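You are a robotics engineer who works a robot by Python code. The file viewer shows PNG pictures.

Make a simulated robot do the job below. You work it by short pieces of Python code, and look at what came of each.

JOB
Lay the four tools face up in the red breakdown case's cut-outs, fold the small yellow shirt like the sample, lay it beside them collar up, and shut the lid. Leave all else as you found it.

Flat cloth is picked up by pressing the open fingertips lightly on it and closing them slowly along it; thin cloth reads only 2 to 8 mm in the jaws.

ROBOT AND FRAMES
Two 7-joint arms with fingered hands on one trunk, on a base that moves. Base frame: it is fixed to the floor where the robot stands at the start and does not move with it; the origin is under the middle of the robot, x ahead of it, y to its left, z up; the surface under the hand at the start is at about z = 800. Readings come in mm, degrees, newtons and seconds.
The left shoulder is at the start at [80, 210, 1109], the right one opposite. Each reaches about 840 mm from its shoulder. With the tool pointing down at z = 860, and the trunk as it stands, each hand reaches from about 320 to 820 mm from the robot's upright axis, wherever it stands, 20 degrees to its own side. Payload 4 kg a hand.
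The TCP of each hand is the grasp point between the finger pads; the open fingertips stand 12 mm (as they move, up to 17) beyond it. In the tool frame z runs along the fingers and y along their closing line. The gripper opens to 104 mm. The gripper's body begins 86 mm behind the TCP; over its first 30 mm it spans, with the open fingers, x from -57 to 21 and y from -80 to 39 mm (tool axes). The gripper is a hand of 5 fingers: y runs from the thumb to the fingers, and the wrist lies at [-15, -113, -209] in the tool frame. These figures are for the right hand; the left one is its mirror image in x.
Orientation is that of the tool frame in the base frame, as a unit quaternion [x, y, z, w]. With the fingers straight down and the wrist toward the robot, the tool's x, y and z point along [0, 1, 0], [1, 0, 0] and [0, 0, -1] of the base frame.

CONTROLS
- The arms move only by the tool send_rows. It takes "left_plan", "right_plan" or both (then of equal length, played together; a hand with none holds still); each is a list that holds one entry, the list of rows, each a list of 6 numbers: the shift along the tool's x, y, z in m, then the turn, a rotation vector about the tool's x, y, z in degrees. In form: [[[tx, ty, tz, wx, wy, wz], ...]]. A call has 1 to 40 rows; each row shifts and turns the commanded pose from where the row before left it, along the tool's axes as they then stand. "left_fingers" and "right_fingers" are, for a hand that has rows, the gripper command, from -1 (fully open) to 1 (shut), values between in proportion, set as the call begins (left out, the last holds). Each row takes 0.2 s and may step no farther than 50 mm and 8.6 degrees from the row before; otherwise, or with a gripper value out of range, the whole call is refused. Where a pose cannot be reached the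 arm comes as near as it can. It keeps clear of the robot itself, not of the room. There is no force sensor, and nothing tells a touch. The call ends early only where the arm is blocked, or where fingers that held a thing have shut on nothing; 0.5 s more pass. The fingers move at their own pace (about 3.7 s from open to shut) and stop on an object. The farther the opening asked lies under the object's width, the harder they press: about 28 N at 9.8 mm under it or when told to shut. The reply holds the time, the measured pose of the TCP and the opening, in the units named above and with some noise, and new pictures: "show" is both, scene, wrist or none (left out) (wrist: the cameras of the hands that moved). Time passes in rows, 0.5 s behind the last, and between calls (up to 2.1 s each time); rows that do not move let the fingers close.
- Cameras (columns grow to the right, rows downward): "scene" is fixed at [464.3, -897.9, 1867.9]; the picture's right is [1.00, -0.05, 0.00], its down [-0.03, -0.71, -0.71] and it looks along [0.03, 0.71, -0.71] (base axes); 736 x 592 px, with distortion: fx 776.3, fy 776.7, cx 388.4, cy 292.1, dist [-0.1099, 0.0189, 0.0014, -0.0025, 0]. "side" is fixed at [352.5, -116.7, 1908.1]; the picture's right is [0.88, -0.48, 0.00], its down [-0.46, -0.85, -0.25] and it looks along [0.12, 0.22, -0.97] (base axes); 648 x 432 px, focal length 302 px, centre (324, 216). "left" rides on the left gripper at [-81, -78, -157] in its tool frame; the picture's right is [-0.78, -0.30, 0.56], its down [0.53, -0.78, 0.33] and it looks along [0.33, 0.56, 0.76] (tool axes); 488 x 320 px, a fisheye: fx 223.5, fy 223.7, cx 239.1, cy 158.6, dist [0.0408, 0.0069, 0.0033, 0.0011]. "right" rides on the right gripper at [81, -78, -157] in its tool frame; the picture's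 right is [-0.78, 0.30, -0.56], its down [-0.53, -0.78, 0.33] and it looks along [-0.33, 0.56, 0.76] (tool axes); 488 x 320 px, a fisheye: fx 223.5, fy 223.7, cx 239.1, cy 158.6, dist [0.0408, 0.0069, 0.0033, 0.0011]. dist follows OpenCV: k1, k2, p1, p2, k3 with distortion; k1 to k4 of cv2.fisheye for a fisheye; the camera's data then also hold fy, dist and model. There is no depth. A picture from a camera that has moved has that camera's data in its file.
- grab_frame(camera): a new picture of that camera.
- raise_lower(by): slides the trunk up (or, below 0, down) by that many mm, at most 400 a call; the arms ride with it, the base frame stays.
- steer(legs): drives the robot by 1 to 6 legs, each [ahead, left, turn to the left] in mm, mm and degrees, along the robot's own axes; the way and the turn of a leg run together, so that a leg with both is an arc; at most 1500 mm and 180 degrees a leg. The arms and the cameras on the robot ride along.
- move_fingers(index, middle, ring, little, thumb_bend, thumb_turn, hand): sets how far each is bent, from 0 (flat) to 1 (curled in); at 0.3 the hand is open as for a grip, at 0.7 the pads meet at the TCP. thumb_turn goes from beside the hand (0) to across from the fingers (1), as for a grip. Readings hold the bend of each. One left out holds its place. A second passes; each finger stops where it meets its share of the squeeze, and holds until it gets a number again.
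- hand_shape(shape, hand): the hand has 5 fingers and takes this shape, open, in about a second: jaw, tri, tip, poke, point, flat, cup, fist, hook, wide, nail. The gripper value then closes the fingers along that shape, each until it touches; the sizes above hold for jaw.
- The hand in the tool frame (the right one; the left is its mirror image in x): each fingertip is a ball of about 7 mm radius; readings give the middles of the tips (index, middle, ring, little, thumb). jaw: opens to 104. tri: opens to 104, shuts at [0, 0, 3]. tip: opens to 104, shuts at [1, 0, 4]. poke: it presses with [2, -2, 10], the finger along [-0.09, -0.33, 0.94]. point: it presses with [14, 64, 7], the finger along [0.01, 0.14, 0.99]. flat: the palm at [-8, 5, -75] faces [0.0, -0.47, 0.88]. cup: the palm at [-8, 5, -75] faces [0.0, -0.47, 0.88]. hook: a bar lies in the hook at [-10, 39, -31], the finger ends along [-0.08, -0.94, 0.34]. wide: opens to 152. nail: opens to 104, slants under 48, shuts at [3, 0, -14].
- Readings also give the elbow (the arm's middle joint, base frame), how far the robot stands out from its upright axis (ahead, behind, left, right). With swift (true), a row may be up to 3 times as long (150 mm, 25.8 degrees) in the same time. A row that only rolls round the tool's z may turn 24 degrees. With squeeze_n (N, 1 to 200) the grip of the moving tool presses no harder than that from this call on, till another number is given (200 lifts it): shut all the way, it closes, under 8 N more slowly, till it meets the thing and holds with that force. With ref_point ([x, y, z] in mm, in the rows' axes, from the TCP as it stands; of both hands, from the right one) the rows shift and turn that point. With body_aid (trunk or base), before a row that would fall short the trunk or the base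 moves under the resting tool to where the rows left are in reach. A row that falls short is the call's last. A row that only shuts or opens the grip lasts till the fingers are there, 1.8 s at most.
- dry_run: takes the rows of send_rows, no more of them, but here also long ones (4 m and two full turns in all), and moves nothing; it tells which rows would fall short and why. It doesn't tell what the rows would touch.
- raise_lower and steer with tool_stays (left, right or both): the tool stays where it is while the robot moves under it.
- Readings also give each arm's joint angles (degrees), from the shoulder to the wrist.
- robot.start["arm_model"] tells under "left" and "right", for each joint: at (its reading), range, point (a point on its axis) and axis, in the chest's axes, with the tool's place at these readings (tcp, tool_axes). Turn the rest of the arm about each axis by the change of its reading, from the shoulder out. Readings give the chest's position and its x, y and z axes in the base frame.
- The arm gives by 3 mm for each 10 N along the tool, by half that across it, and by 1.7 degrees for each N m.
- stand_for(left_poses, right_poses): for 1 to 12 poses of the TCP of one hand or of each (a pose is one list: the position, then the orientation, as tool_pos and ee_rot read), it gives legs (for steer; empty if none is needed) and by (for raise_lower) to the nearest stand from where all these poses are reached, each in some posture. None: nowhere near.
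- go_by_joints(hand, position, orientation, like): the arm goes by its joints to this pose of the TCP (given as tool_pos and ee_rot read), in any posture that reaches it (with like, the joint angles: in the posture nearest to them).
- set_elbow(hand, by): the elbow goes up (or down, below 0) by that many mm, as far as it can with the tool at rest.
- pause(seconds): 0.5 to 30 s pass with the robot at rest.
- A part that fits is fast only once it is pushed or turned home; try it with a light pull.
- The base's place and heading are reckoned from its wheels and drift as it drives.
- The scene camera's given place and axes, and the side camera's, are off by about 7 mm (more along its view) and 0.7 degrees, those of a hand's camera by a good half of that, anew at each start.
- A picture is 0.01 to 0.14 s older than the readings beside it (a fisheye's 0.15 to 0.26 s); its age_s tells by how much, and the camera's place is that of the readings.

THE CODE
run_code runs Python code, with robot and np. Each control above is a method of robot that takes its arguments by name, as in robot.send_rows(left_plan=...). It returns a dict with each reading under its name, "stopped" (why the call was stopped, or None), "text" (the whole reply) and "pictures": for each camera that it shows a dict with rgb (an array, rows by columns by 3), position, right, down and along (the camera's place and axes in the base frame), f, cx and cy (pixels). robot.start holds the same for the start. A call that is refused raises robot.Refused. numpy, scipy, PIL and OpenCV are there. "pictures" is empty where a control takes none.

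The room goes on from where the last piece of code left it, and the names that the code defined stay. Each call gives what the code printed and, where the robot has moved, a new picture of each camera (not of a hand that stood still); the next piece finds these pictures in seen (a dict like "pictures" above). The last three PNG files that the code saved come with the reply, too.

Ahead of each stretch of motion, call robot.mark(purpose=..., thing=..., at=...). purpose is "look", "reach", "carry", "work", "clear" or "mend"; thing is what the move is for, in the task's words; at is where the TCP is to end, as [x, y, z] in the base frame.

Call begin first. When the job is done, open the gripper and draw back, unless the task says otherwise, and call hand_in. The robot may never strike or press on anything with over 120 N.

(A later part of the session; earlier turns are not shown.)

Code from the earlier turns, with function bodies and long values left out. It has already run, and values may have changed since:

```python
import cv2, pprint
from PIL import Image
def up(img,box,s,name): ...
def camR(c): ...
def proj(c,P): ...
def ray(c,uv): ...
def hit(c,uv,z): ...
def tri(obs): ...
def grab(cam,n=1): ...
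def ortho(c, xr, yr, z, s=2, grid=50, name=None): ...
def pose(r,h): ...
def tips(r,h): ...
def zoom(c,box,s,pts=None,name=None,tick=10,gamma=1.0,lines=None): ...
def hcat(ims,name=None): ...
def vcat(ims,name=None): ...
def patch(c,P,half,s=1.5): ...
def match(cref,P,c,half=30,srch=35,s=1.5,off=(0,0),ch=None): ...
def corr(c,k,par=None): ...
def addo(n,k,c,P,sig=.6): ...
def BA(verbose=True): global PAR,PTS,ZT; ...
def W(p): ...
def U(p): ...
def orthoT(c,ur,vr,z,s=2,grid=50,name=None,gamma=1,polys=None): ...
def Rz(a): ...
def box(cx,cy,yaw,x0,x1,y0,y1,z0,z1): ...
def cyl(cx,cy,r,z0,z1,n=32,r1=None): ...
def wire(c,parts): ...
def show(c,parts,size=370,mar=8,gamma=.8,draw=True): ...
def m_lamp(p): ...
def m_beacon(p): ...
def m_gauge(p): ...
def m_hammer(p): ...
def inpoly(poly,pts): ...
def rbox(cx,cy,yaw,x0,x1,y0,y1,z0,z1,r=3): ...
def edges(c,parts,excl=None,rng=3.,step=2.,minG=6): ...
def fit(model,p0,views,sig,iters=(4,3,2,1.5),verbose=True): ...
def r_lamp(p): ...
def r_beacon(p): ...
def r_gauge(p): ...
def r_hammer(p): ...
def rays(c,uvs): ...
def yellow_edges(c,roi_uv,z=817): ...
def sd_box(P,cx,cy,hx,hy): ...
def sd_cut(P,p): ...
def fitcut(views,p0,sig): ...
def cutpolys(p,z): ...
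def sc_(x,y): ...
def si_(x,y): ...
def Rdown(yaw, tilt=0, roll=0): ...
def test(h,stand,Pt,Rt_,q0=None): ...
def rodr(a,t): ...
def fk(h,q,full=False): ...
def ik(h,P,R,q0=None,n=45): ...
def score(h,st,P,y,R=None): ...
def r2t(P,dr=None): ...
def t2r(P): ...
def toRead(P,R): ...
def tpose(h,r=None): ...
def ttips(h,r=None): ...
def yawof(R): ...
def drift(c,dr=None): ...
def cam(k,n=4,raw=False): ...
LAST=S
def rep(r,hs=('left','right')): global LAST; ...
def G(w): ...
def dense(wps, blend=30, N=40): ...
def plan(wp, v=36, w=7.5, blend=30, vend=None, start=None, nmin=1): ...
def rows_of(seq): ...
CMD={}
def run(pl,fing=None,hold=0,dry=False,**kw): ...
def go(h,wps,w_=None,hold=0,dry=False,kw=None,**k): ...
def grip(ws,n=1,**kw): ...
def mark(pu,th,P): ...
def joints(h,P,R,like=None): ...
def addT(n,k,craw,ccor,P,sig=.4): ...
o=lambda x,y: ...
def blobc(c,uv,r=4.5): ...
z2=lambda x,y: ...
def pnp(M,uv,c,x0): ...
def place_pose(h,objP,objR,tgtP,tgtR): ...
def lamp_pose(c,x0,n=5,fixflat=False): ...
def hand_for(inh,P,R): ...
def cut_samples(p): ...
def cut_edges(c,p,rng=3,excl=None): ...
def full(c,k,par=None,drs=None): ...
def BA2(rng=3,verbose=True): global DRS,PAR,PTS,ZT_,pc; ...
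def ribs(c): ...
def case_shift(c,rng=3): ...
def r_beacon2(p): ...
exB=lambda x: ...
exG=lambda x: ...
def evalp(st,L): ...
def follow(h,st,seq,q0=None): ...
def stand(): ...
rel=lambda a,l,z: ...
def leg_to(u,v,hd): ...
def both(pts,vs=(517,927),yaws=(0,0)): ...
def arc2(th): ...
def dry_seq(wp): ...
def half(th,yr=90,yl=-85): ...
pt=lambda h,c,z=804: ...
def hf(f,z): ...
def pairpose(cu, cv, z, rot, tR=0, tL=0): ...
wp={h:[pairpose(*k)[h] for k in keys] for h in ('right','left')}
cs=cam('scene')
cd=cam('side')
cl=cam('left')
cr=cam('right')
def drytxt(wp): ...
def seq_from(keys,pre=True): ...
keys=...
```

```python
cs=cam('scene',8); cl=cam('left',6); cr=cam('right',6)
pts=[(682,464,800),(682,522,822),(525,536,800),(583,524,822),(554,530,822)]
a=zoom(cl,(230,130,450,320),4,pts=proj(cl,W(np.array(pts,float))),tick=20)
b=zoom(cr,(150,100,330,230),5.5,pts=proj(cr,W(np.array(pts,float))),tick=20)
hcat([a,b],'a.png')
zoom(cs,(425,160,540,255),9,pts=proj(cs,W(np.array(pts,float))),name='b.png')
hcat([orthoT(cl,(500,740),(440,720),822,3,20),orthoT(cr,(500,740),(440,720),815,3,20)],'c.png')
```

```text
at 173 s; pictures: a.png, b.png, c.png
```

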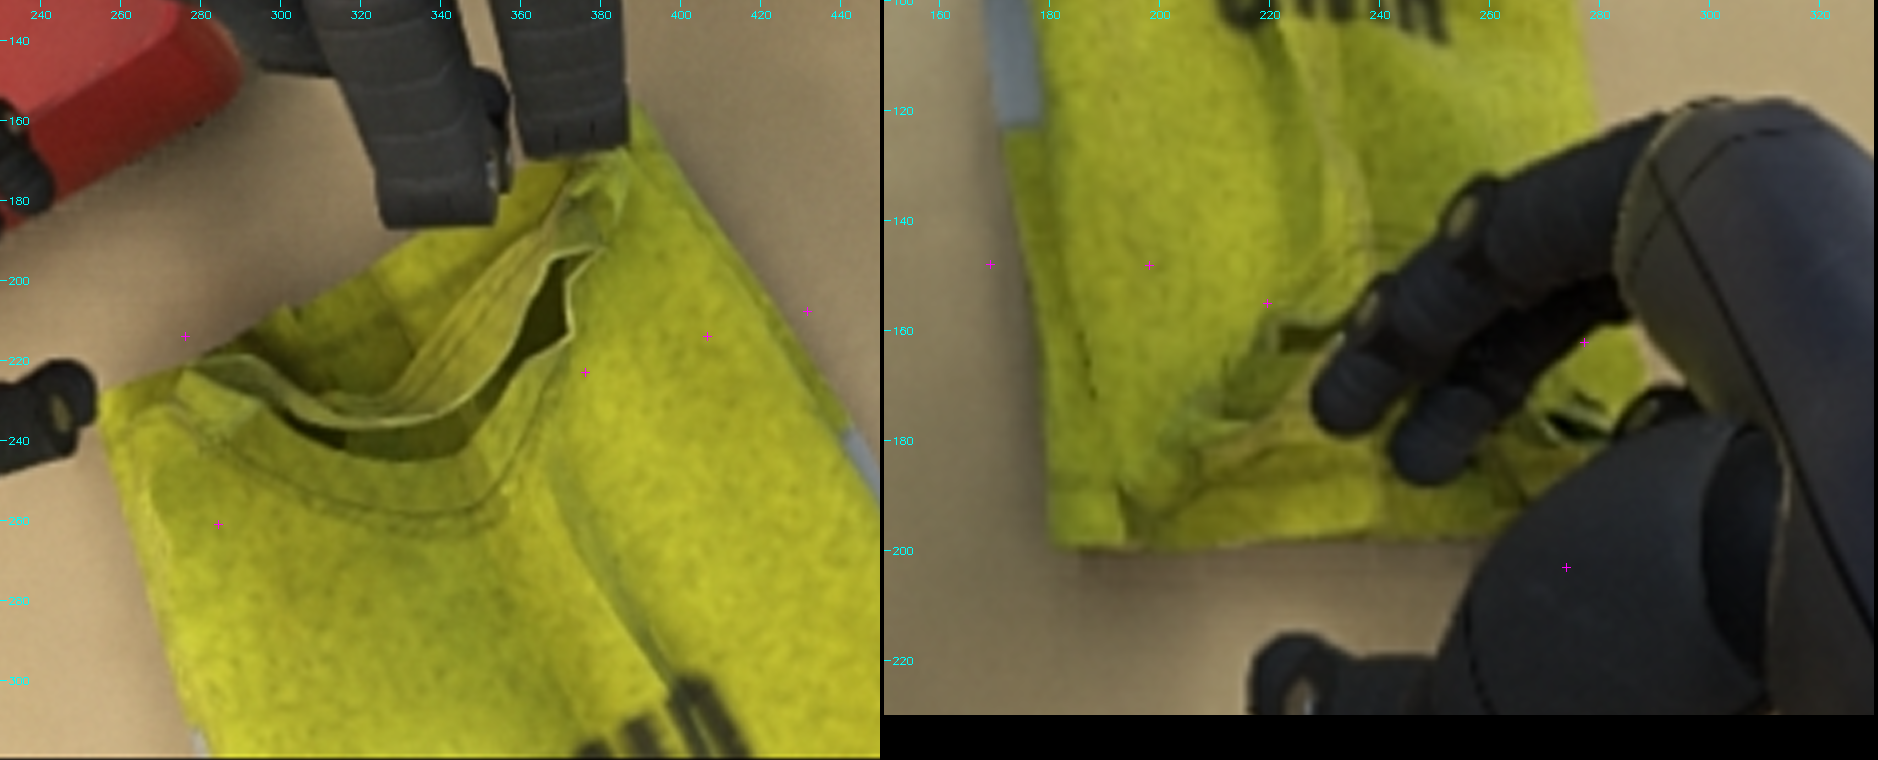

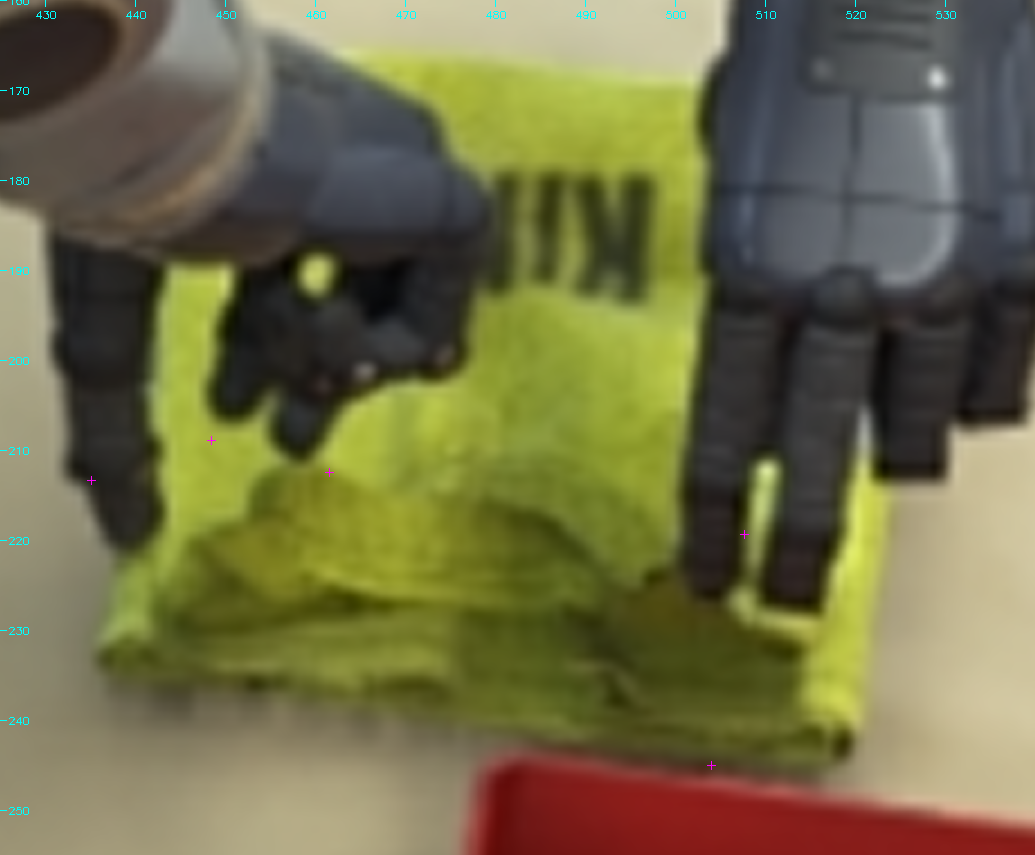

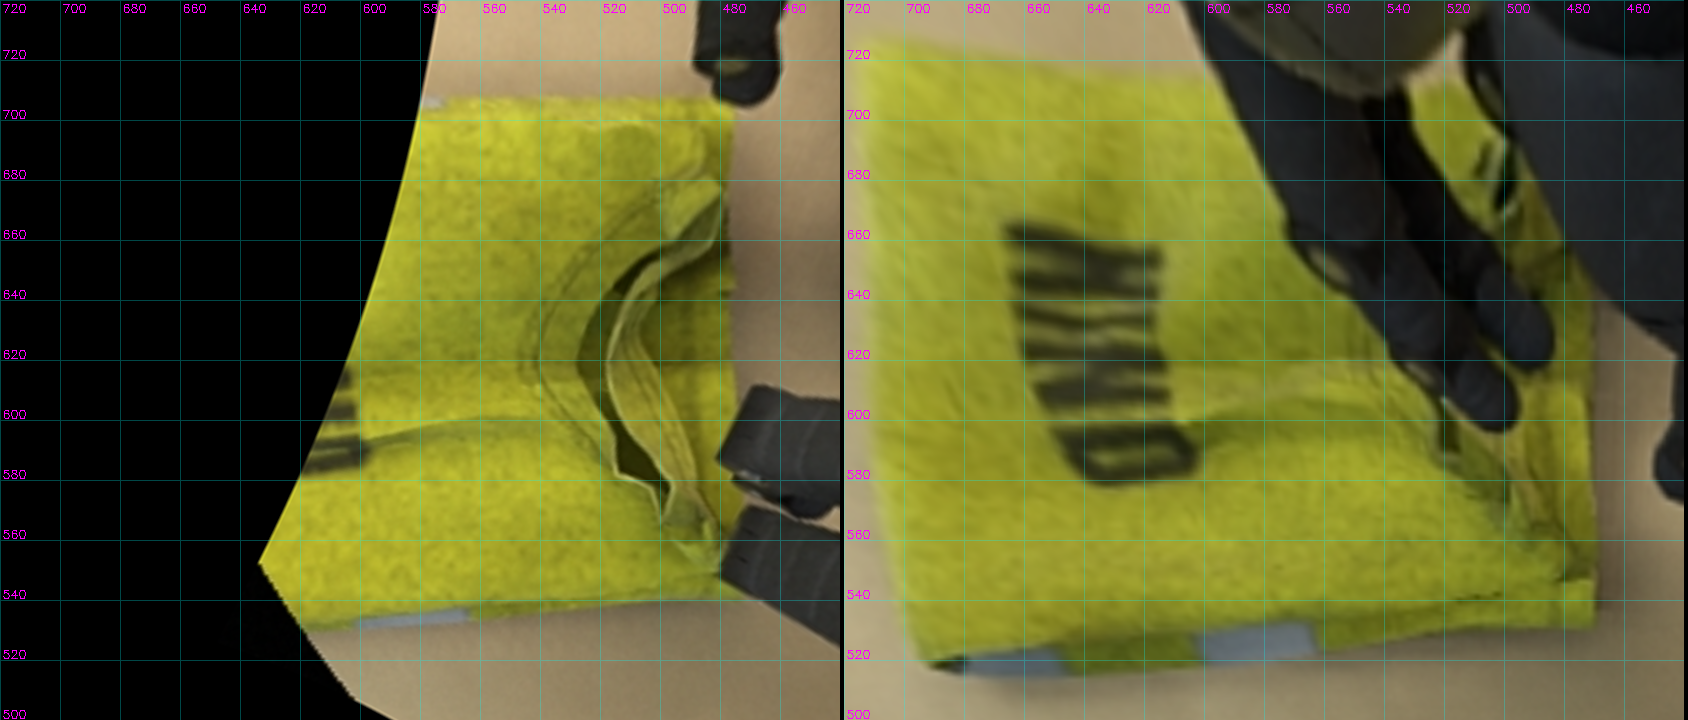

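```python
wp={'left':[((682,493,860),Rdown(-90,-3)),((682,493,809.3),Rdown(-90,-3))],
    'right':[((548,530,868),Rdown(-12,4.5)),((548,530,811.5),Rdown(-12,4.5))]}
pl=plan(wp,v=30,w=8,blend=20,vend=.12)
r=run(pl,dry=True)
if 'every row' in r['text']:
    mark('reach','folded yellow shirt',(548,530,811.5))
    r=run(pl,{'left':G(44),'right':G(44)})
    print(ttips('left').round(1)[[0,1,4]]); print(ttips('right').round(1)[[0,1,4]])
    cs=cam('scene',6); cl=cam('left',4); cr=cam('right',4)
    hcat([zoom(cl,(150,80,400,320),3.5,tick=20),zoom(cr,(90,80,340,320),3.5,tick=20)],'a.png')
    zoom(cs,(415,160,550,255),8,name='b.png')
```

```text
15 rows: every row is in reach
left fingertips at the last pose, as now bent (base frame): [[766.0, 283.0, 803.0], [783.0, 279.0, 803.0], [805.0, 302.0, 864.0], [816.0, 300.0, 871.0], [786.0, 328.0, 807.0]]
right fingertips at the last pose, as now bent (base frame): [[683.0, 370.0, 809.0], [677.0, 354.0, 809.0], [638.0, 355.0, 865.0], [631.0, 345.0, 871.0], [636.0, 383.0, 806.0]]
t 178.6 stopped None base [372.5, 353.5, -15.9] chest z 1218.9
  left [682.3 492.9 815. ] yaw -89.9 z [0.01, 0.06, -1.0] w 45.5 q [7, 15, -18, 92, 37, -97, -70] el [422. 658. 925.]
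  right [548.2 530.4 815.3] yaw -11.9 z [0.08, -0.01, -1.0] w 41.8 q [-82, 11, 3, 93, -43, -100, 80] el [354. 263. 921.]
[[673.4 464.2 809.2]
 [691.1 464.9 809.5]
 [683.6 522.9 815.1]]
[[579.  533.2 813.8]
 [574.9 515.8 814.5]
 [519.2 535.8 809.2]]
at 179 s; pictures: scene, right, left, side, a.png, b.png
```

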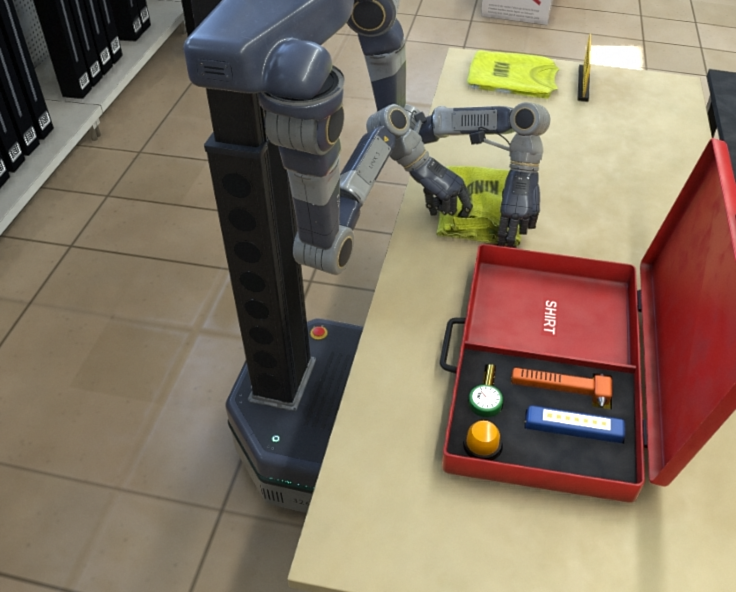

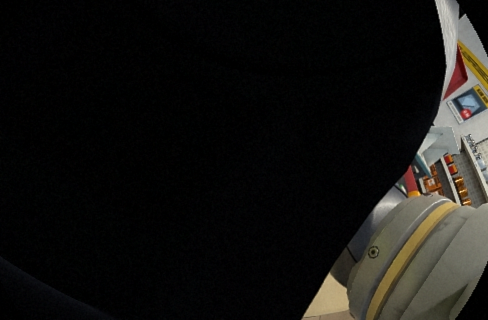

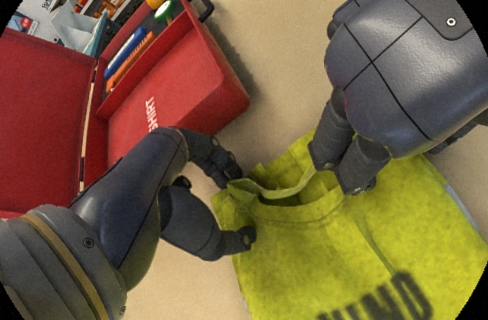

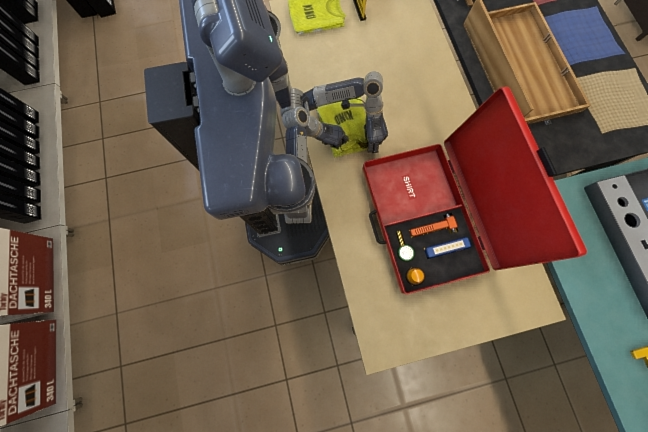

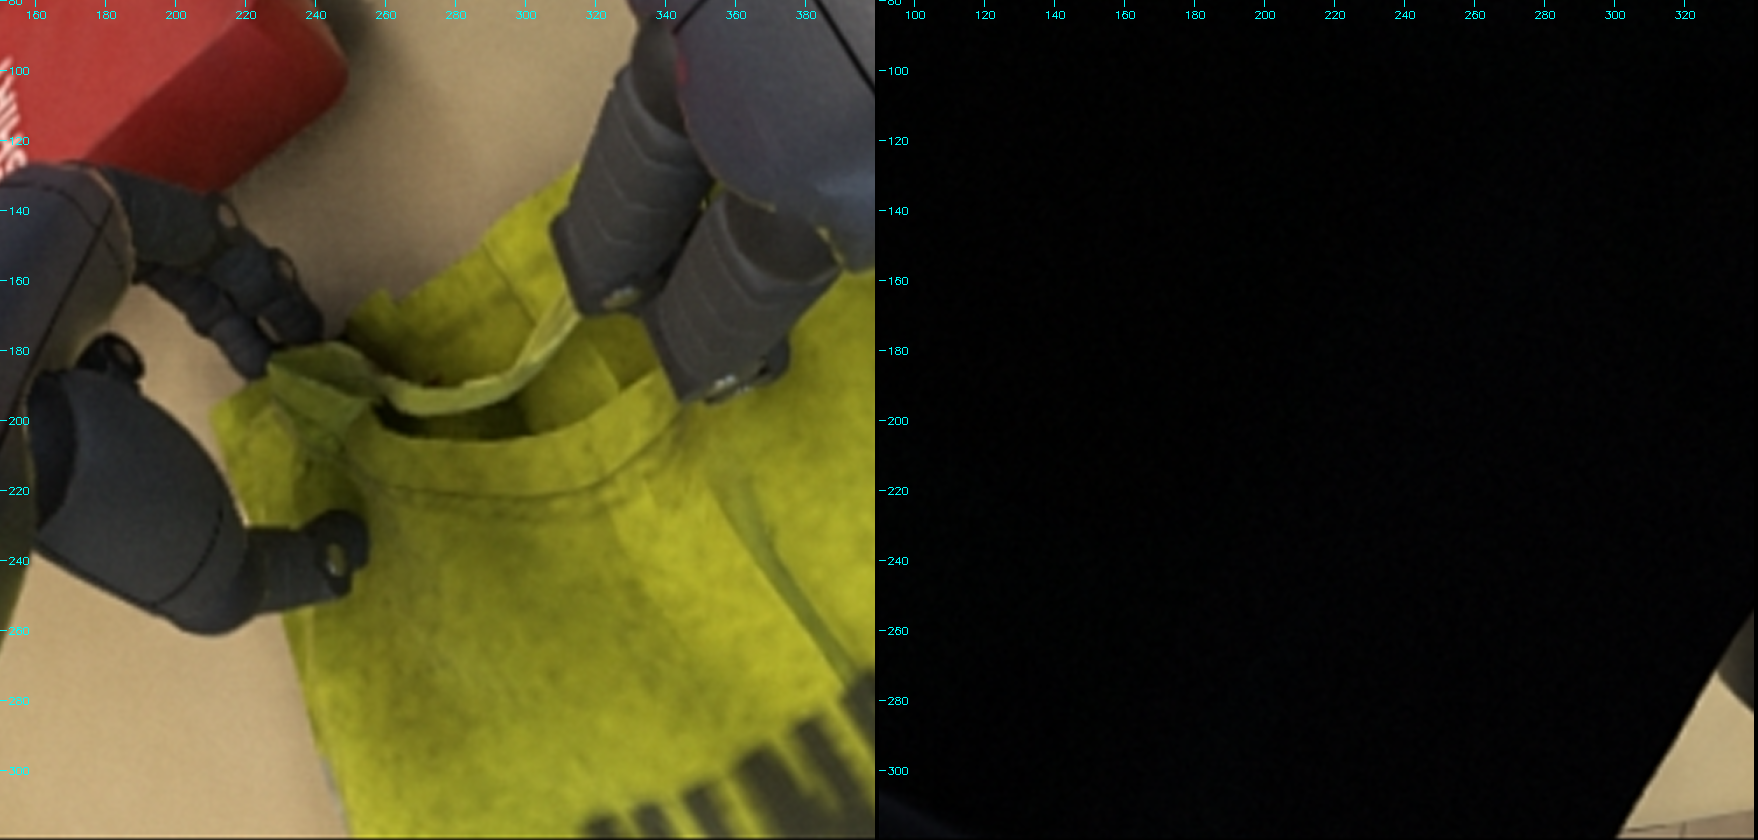

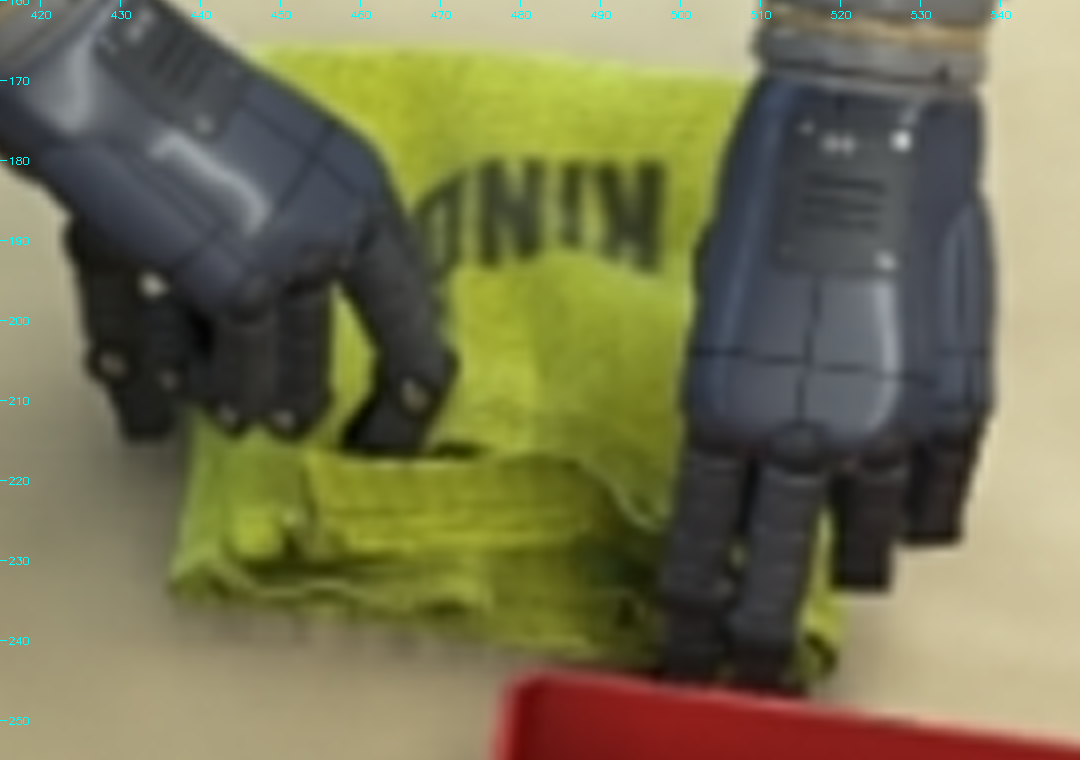

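```python
L=[CMD['left']]; Rr=[CMD['right']]
yR=np.array([np.cos(np.radians(-12)),np.sin(np.radians(-12)),0])
for i in range(1,7):
    L.append((np.array([682,493+14*i/6,809.5]),Rdown(-90,-9-6*(i-1)/5)))
    Rr.append((np.array([548,530,811.5])+yR*14*i/6,Rdown(-12,6+5*(i-1)/5)))
pl={'left':L,'right':Rr}
r=run(pl,dry=True)
if 'every row' in r['text']:
    mark('reach','folded yellow shirt',Rr[-1][0])
    r=run(pl,{'left':1,'right':1},hold=4,squeeze_n=28)
    print(ttips('left').round(1)[[0,1,4]]); print(ttips('right').round(1)[[0,1,4]])
    cs=cam('scene',6); cl=cam('left',4)
    zoom(cl,(150,80,420,320),4,tick=20,name='a.png')
    zoom(cs,(415,160,550,255),8,name='b.png')
```

```text
6 rows: every row is in reach
left fingertips at the last pose, as now bent (base frame): [[768.0, 294.0, 797.0], [786.0, 289.0, 797.0], [806.0, 304.0, 864.0], [816.0, 301.0, 871.0], [791.0, 346.0, 814.0]]
right fingertips at the last pose, as now bent (base frame): [[701.0, 361.0, 813.0], [693.0, 345.0, 813.0], [645.0, 351.0, 864.0], [637.0, 341.0, 870.0], [645.0, 379.0, 802.0]]
t 182.2 stopped None base [372.5, 353.5, -15.9] chest z 1218.6
  left [682.5 505.1 813.8] yaw -90.1 z [0.0, 0.26, -0.97] w 7.0 q [5, 18, -21, 92, 28, -100, -65] el [437. 657. 928.]
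  right [561.9 527.6 816.1] yaw -12.2 z [0.19, -0.04, -0.98] w 1.5 q [-82, 10, 1, 91, -49, -98, 82] el [354. 259. 920.]
[[673.4 499.8 807.5]
 [690.7 497.5 807. ]
 [681.9 524.3 814.9]]
[[574.2 534.5 814.2]
 [570.8 515.3 814.6]
 [555.3 527.9 811.8]]
at 182 s; pictures: scene, right, left, side, a.png, b.png
```

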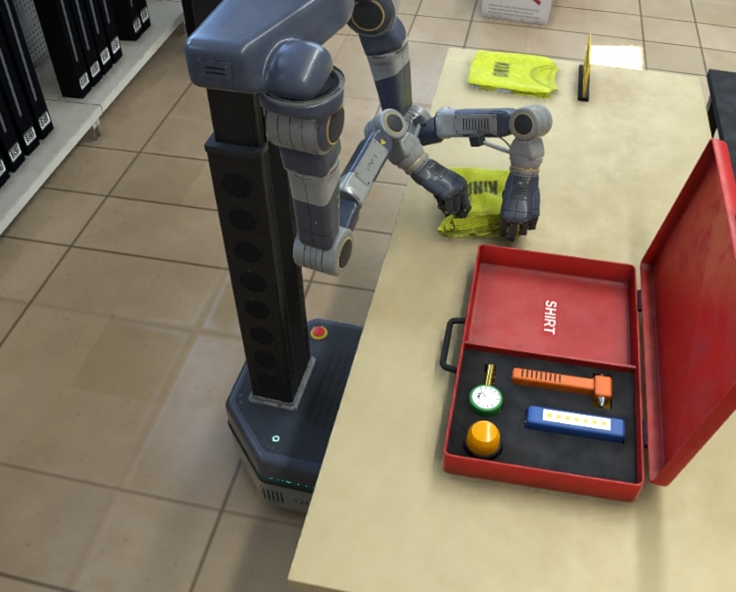

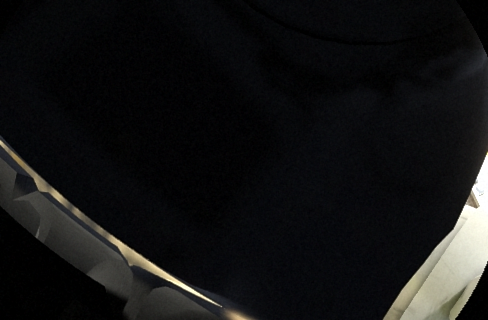

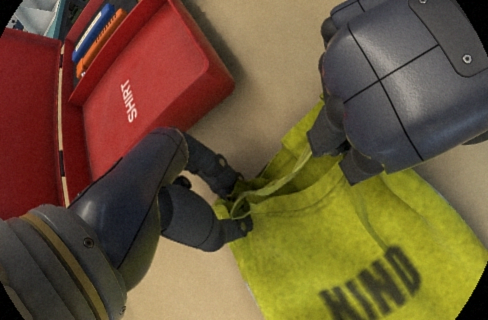

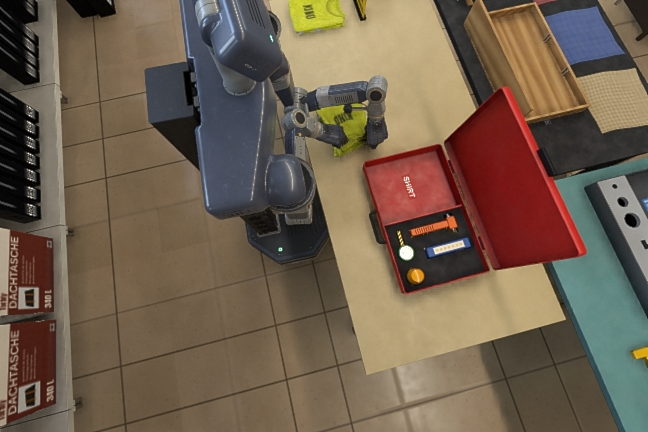

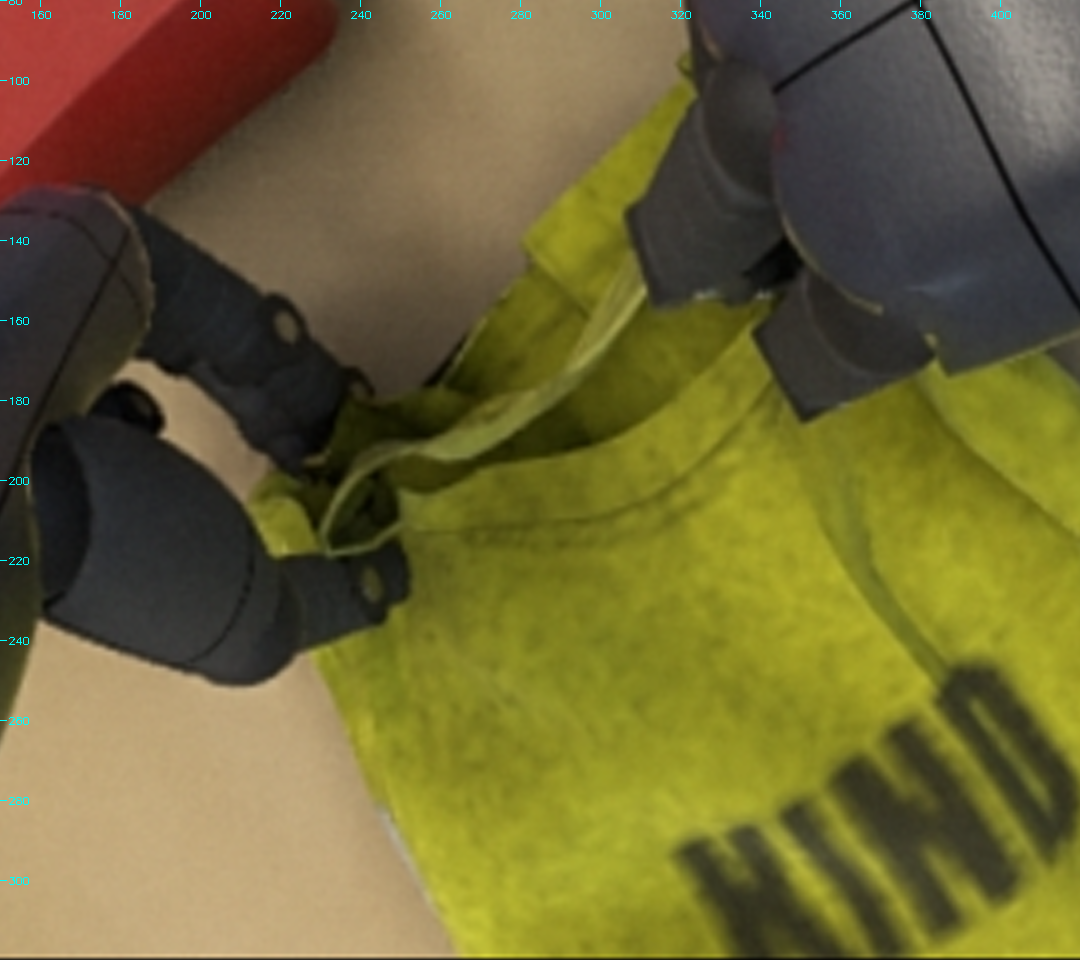

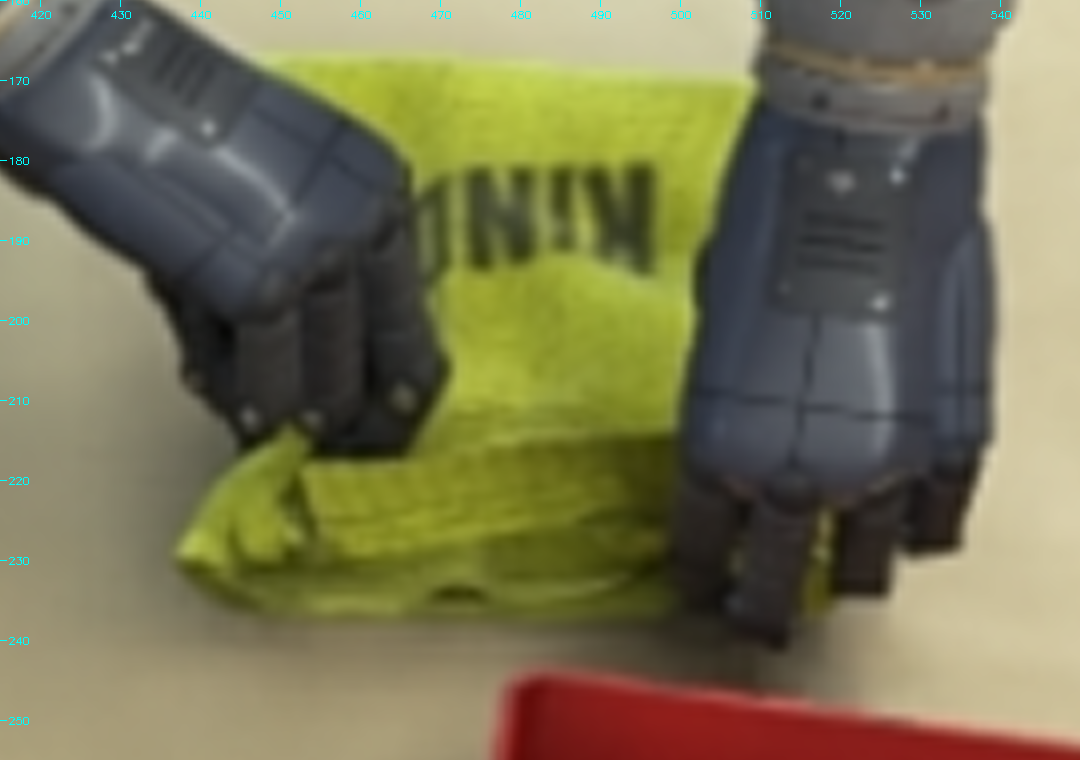

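```python
def pairpose(cu,cv,z,rot,tR=5,tL=-3):
    Rr=Rz(rot); c=np.array([cu,cv,z],float)
    return {'right':(c+Rr.apply([-60,10,0]),Rdown(-12+rot*.9,tR)),'left':(c+Rr.apply([60,-10,0]),Rdown(-90+rot*.87,tL))}
for d,du,dv in [(130,-30,-150),(130,-20,-170)]:
    keys=[(622,519,840,0,10,-12),(625,528,880,0,8,-8),(640,560,1085-d,0)]
    keys+=[(cu-du,cv-dv,z-d,r) for cu,cv,z,r in [(675+du*.5,(560+dv+272)/2,1085,45),(690,275,1085,90),(680,275,1015,90),(770,275,915,90),(852,275,826,90)]]
    print(d,du,dv); print(drytxt(seq_from(keys,False))[:1200]); print()
```

```text
130 -30 -150
every row is in reach

130 -20 -170
every row is in reach
at 184 s; pictures: scene, left, side
```

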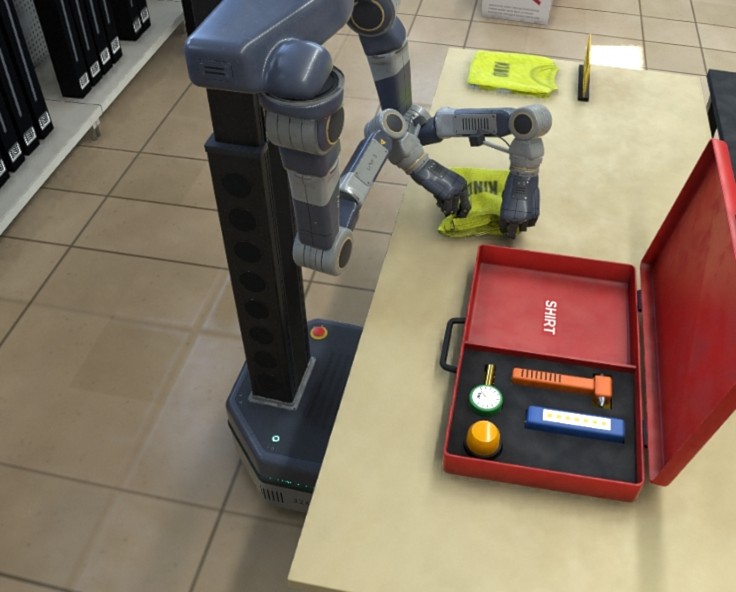

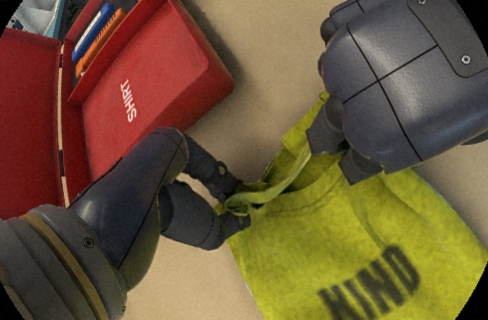

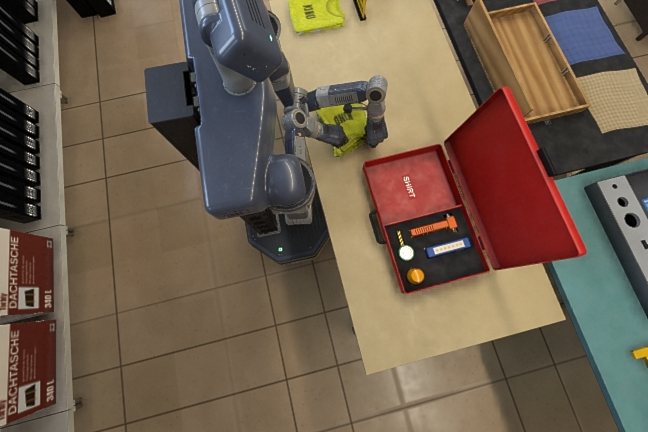

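```python
def pairplan(keys,start=None,**k):
    wp={'left':[],'right':[]}
    for kk in keys:
        pp=pairpose(*kk)
        for h in wp: wp[h].append(pp[h])
    return plan(wp,start=start,**k)
pl=pairplan([(622,518,840,0,10,-12),(626,530,885,0,8,-8)],start=CMD,v=16,blend=15)
mark('carry','folded yellow shirt',pl['right'][-1][0])
r=run(pl)
cs=cam('scene',6); cl=cam('left',4)
zoom(cl,(150,80,420,320),4,tick=20,name='a.png')
zoom(cs,(415,130,550,255),8,name='b.png')
```

```text
t 186.6 stopped None base [372.5, 353.5, -15.9] chest z 1218.5
  left [685.7 518.6 883.7] yaw -90.1 z [0.0, 0.14, -0.99] w 0.0 q [7, 23, -17, 99, 38, -111, -63] el [461. 661. 935.]
  right [565.5 538.7 884.4] yaw -11.9 z [0.13, -0.03, -0.99] w 1.0 q [-80, 18, 1, 98, -48, -107, 70] el [364. 300. 927.]
at 187 s; pictures: scene, right, left, side, a.png, b.png
```

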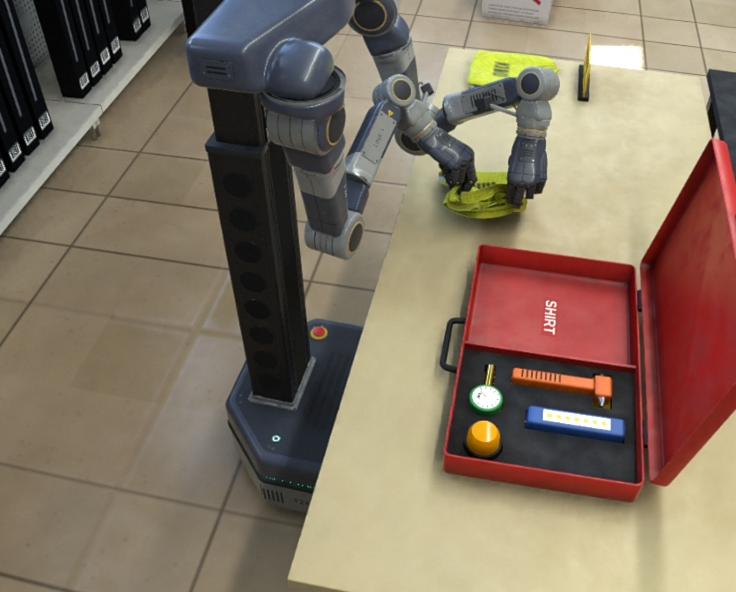

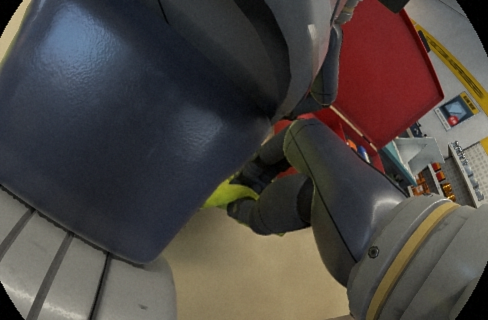

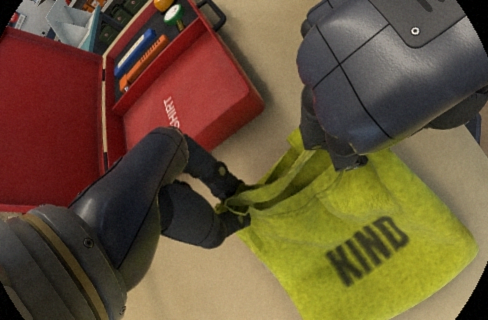

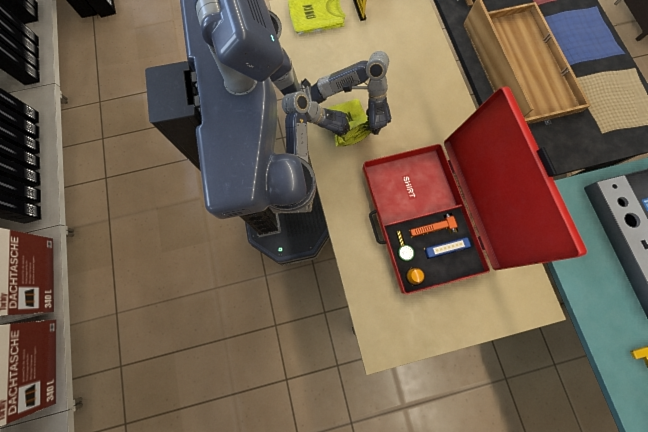

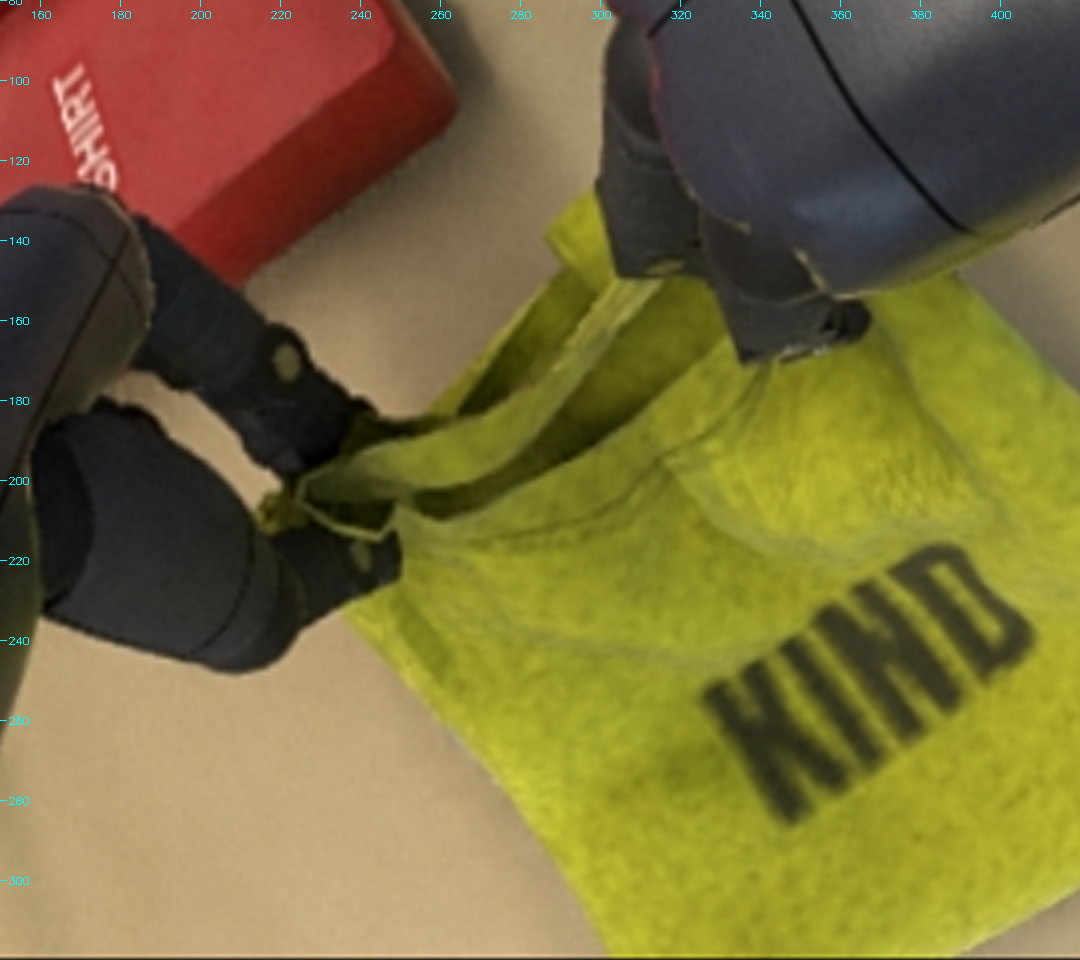

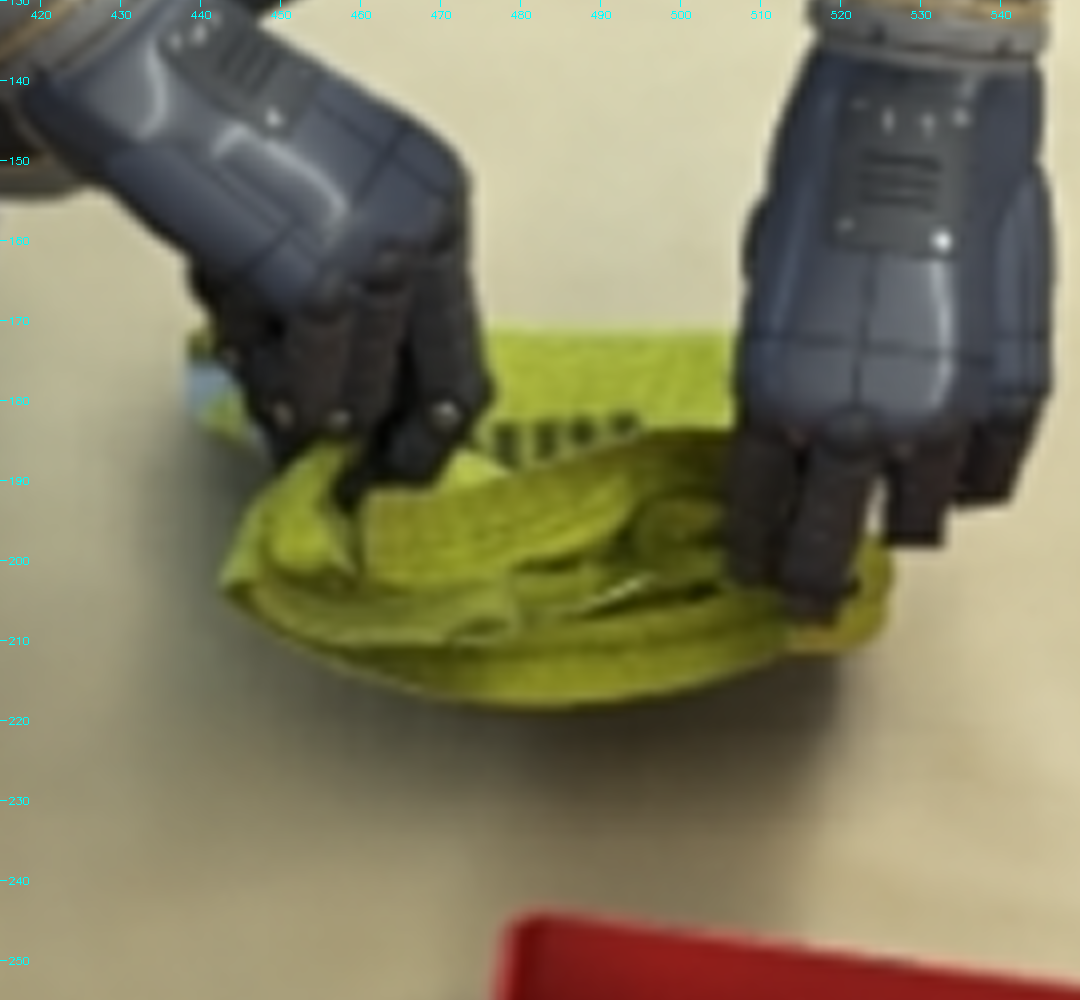

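```python
pl=pairplan([(645,560,955,0)],start=CMD,v=22)
mark('carry','folded yellow shirt',pl['right'][-1][0]+[0,0,130])
r=run(pl)
if not r['stopped']:
    r=rep(robot.raise_lower(by=130))
cs=cam('scene',6); cl=cam('left',4); cr=cam('right',4)
hcat([zoom(cl,(100,40,480,320),2.4,tick=20),zoom(cr,(0,40,380,320),2.4,tick=20)],'a.png')
zoom(cs,(415,40,590,255),5,name='b.png')
```

```text
t 188.2 stopped None base [372.5, 353.5, -15.9] chest z 1218.7
  left [705.1 549.4 954.3] yaw -90.1 z [-0.0, 0.05, -1.0] w 0.0 q [22, 35, -26, 99, 56, -116, -55] el [508. 709. 964.]
  right [585.4 569.9 954.8] yaw -11.9 z [0.09, -0.02, -1.0] w 1.0 q [-80, 32, 6, 95, -50, -113, 59] el [377. 368. 955.]
t 190.4 stopped None base [372.5, 353.5, -15.9] chest z 1349.0
  left [ 705.1  549.6 1082.8] yaw -90.1 z [-0.0, 0.05, -1.0] w 0.0 q [22, 35, -26, 99, 56, -115, -56] el [ 507.  709. 1093.]
  right [ 585.8  570.2 1083.3] yaw -12.0 z [0.08, -0.02, -1.0] w 1.0 q [-80, 32, 6, 95, -50, -113, 59] el [ 376.  368. 1085.]
at 191 s; pictures: scene, right, left, side, a.png, b.png
```

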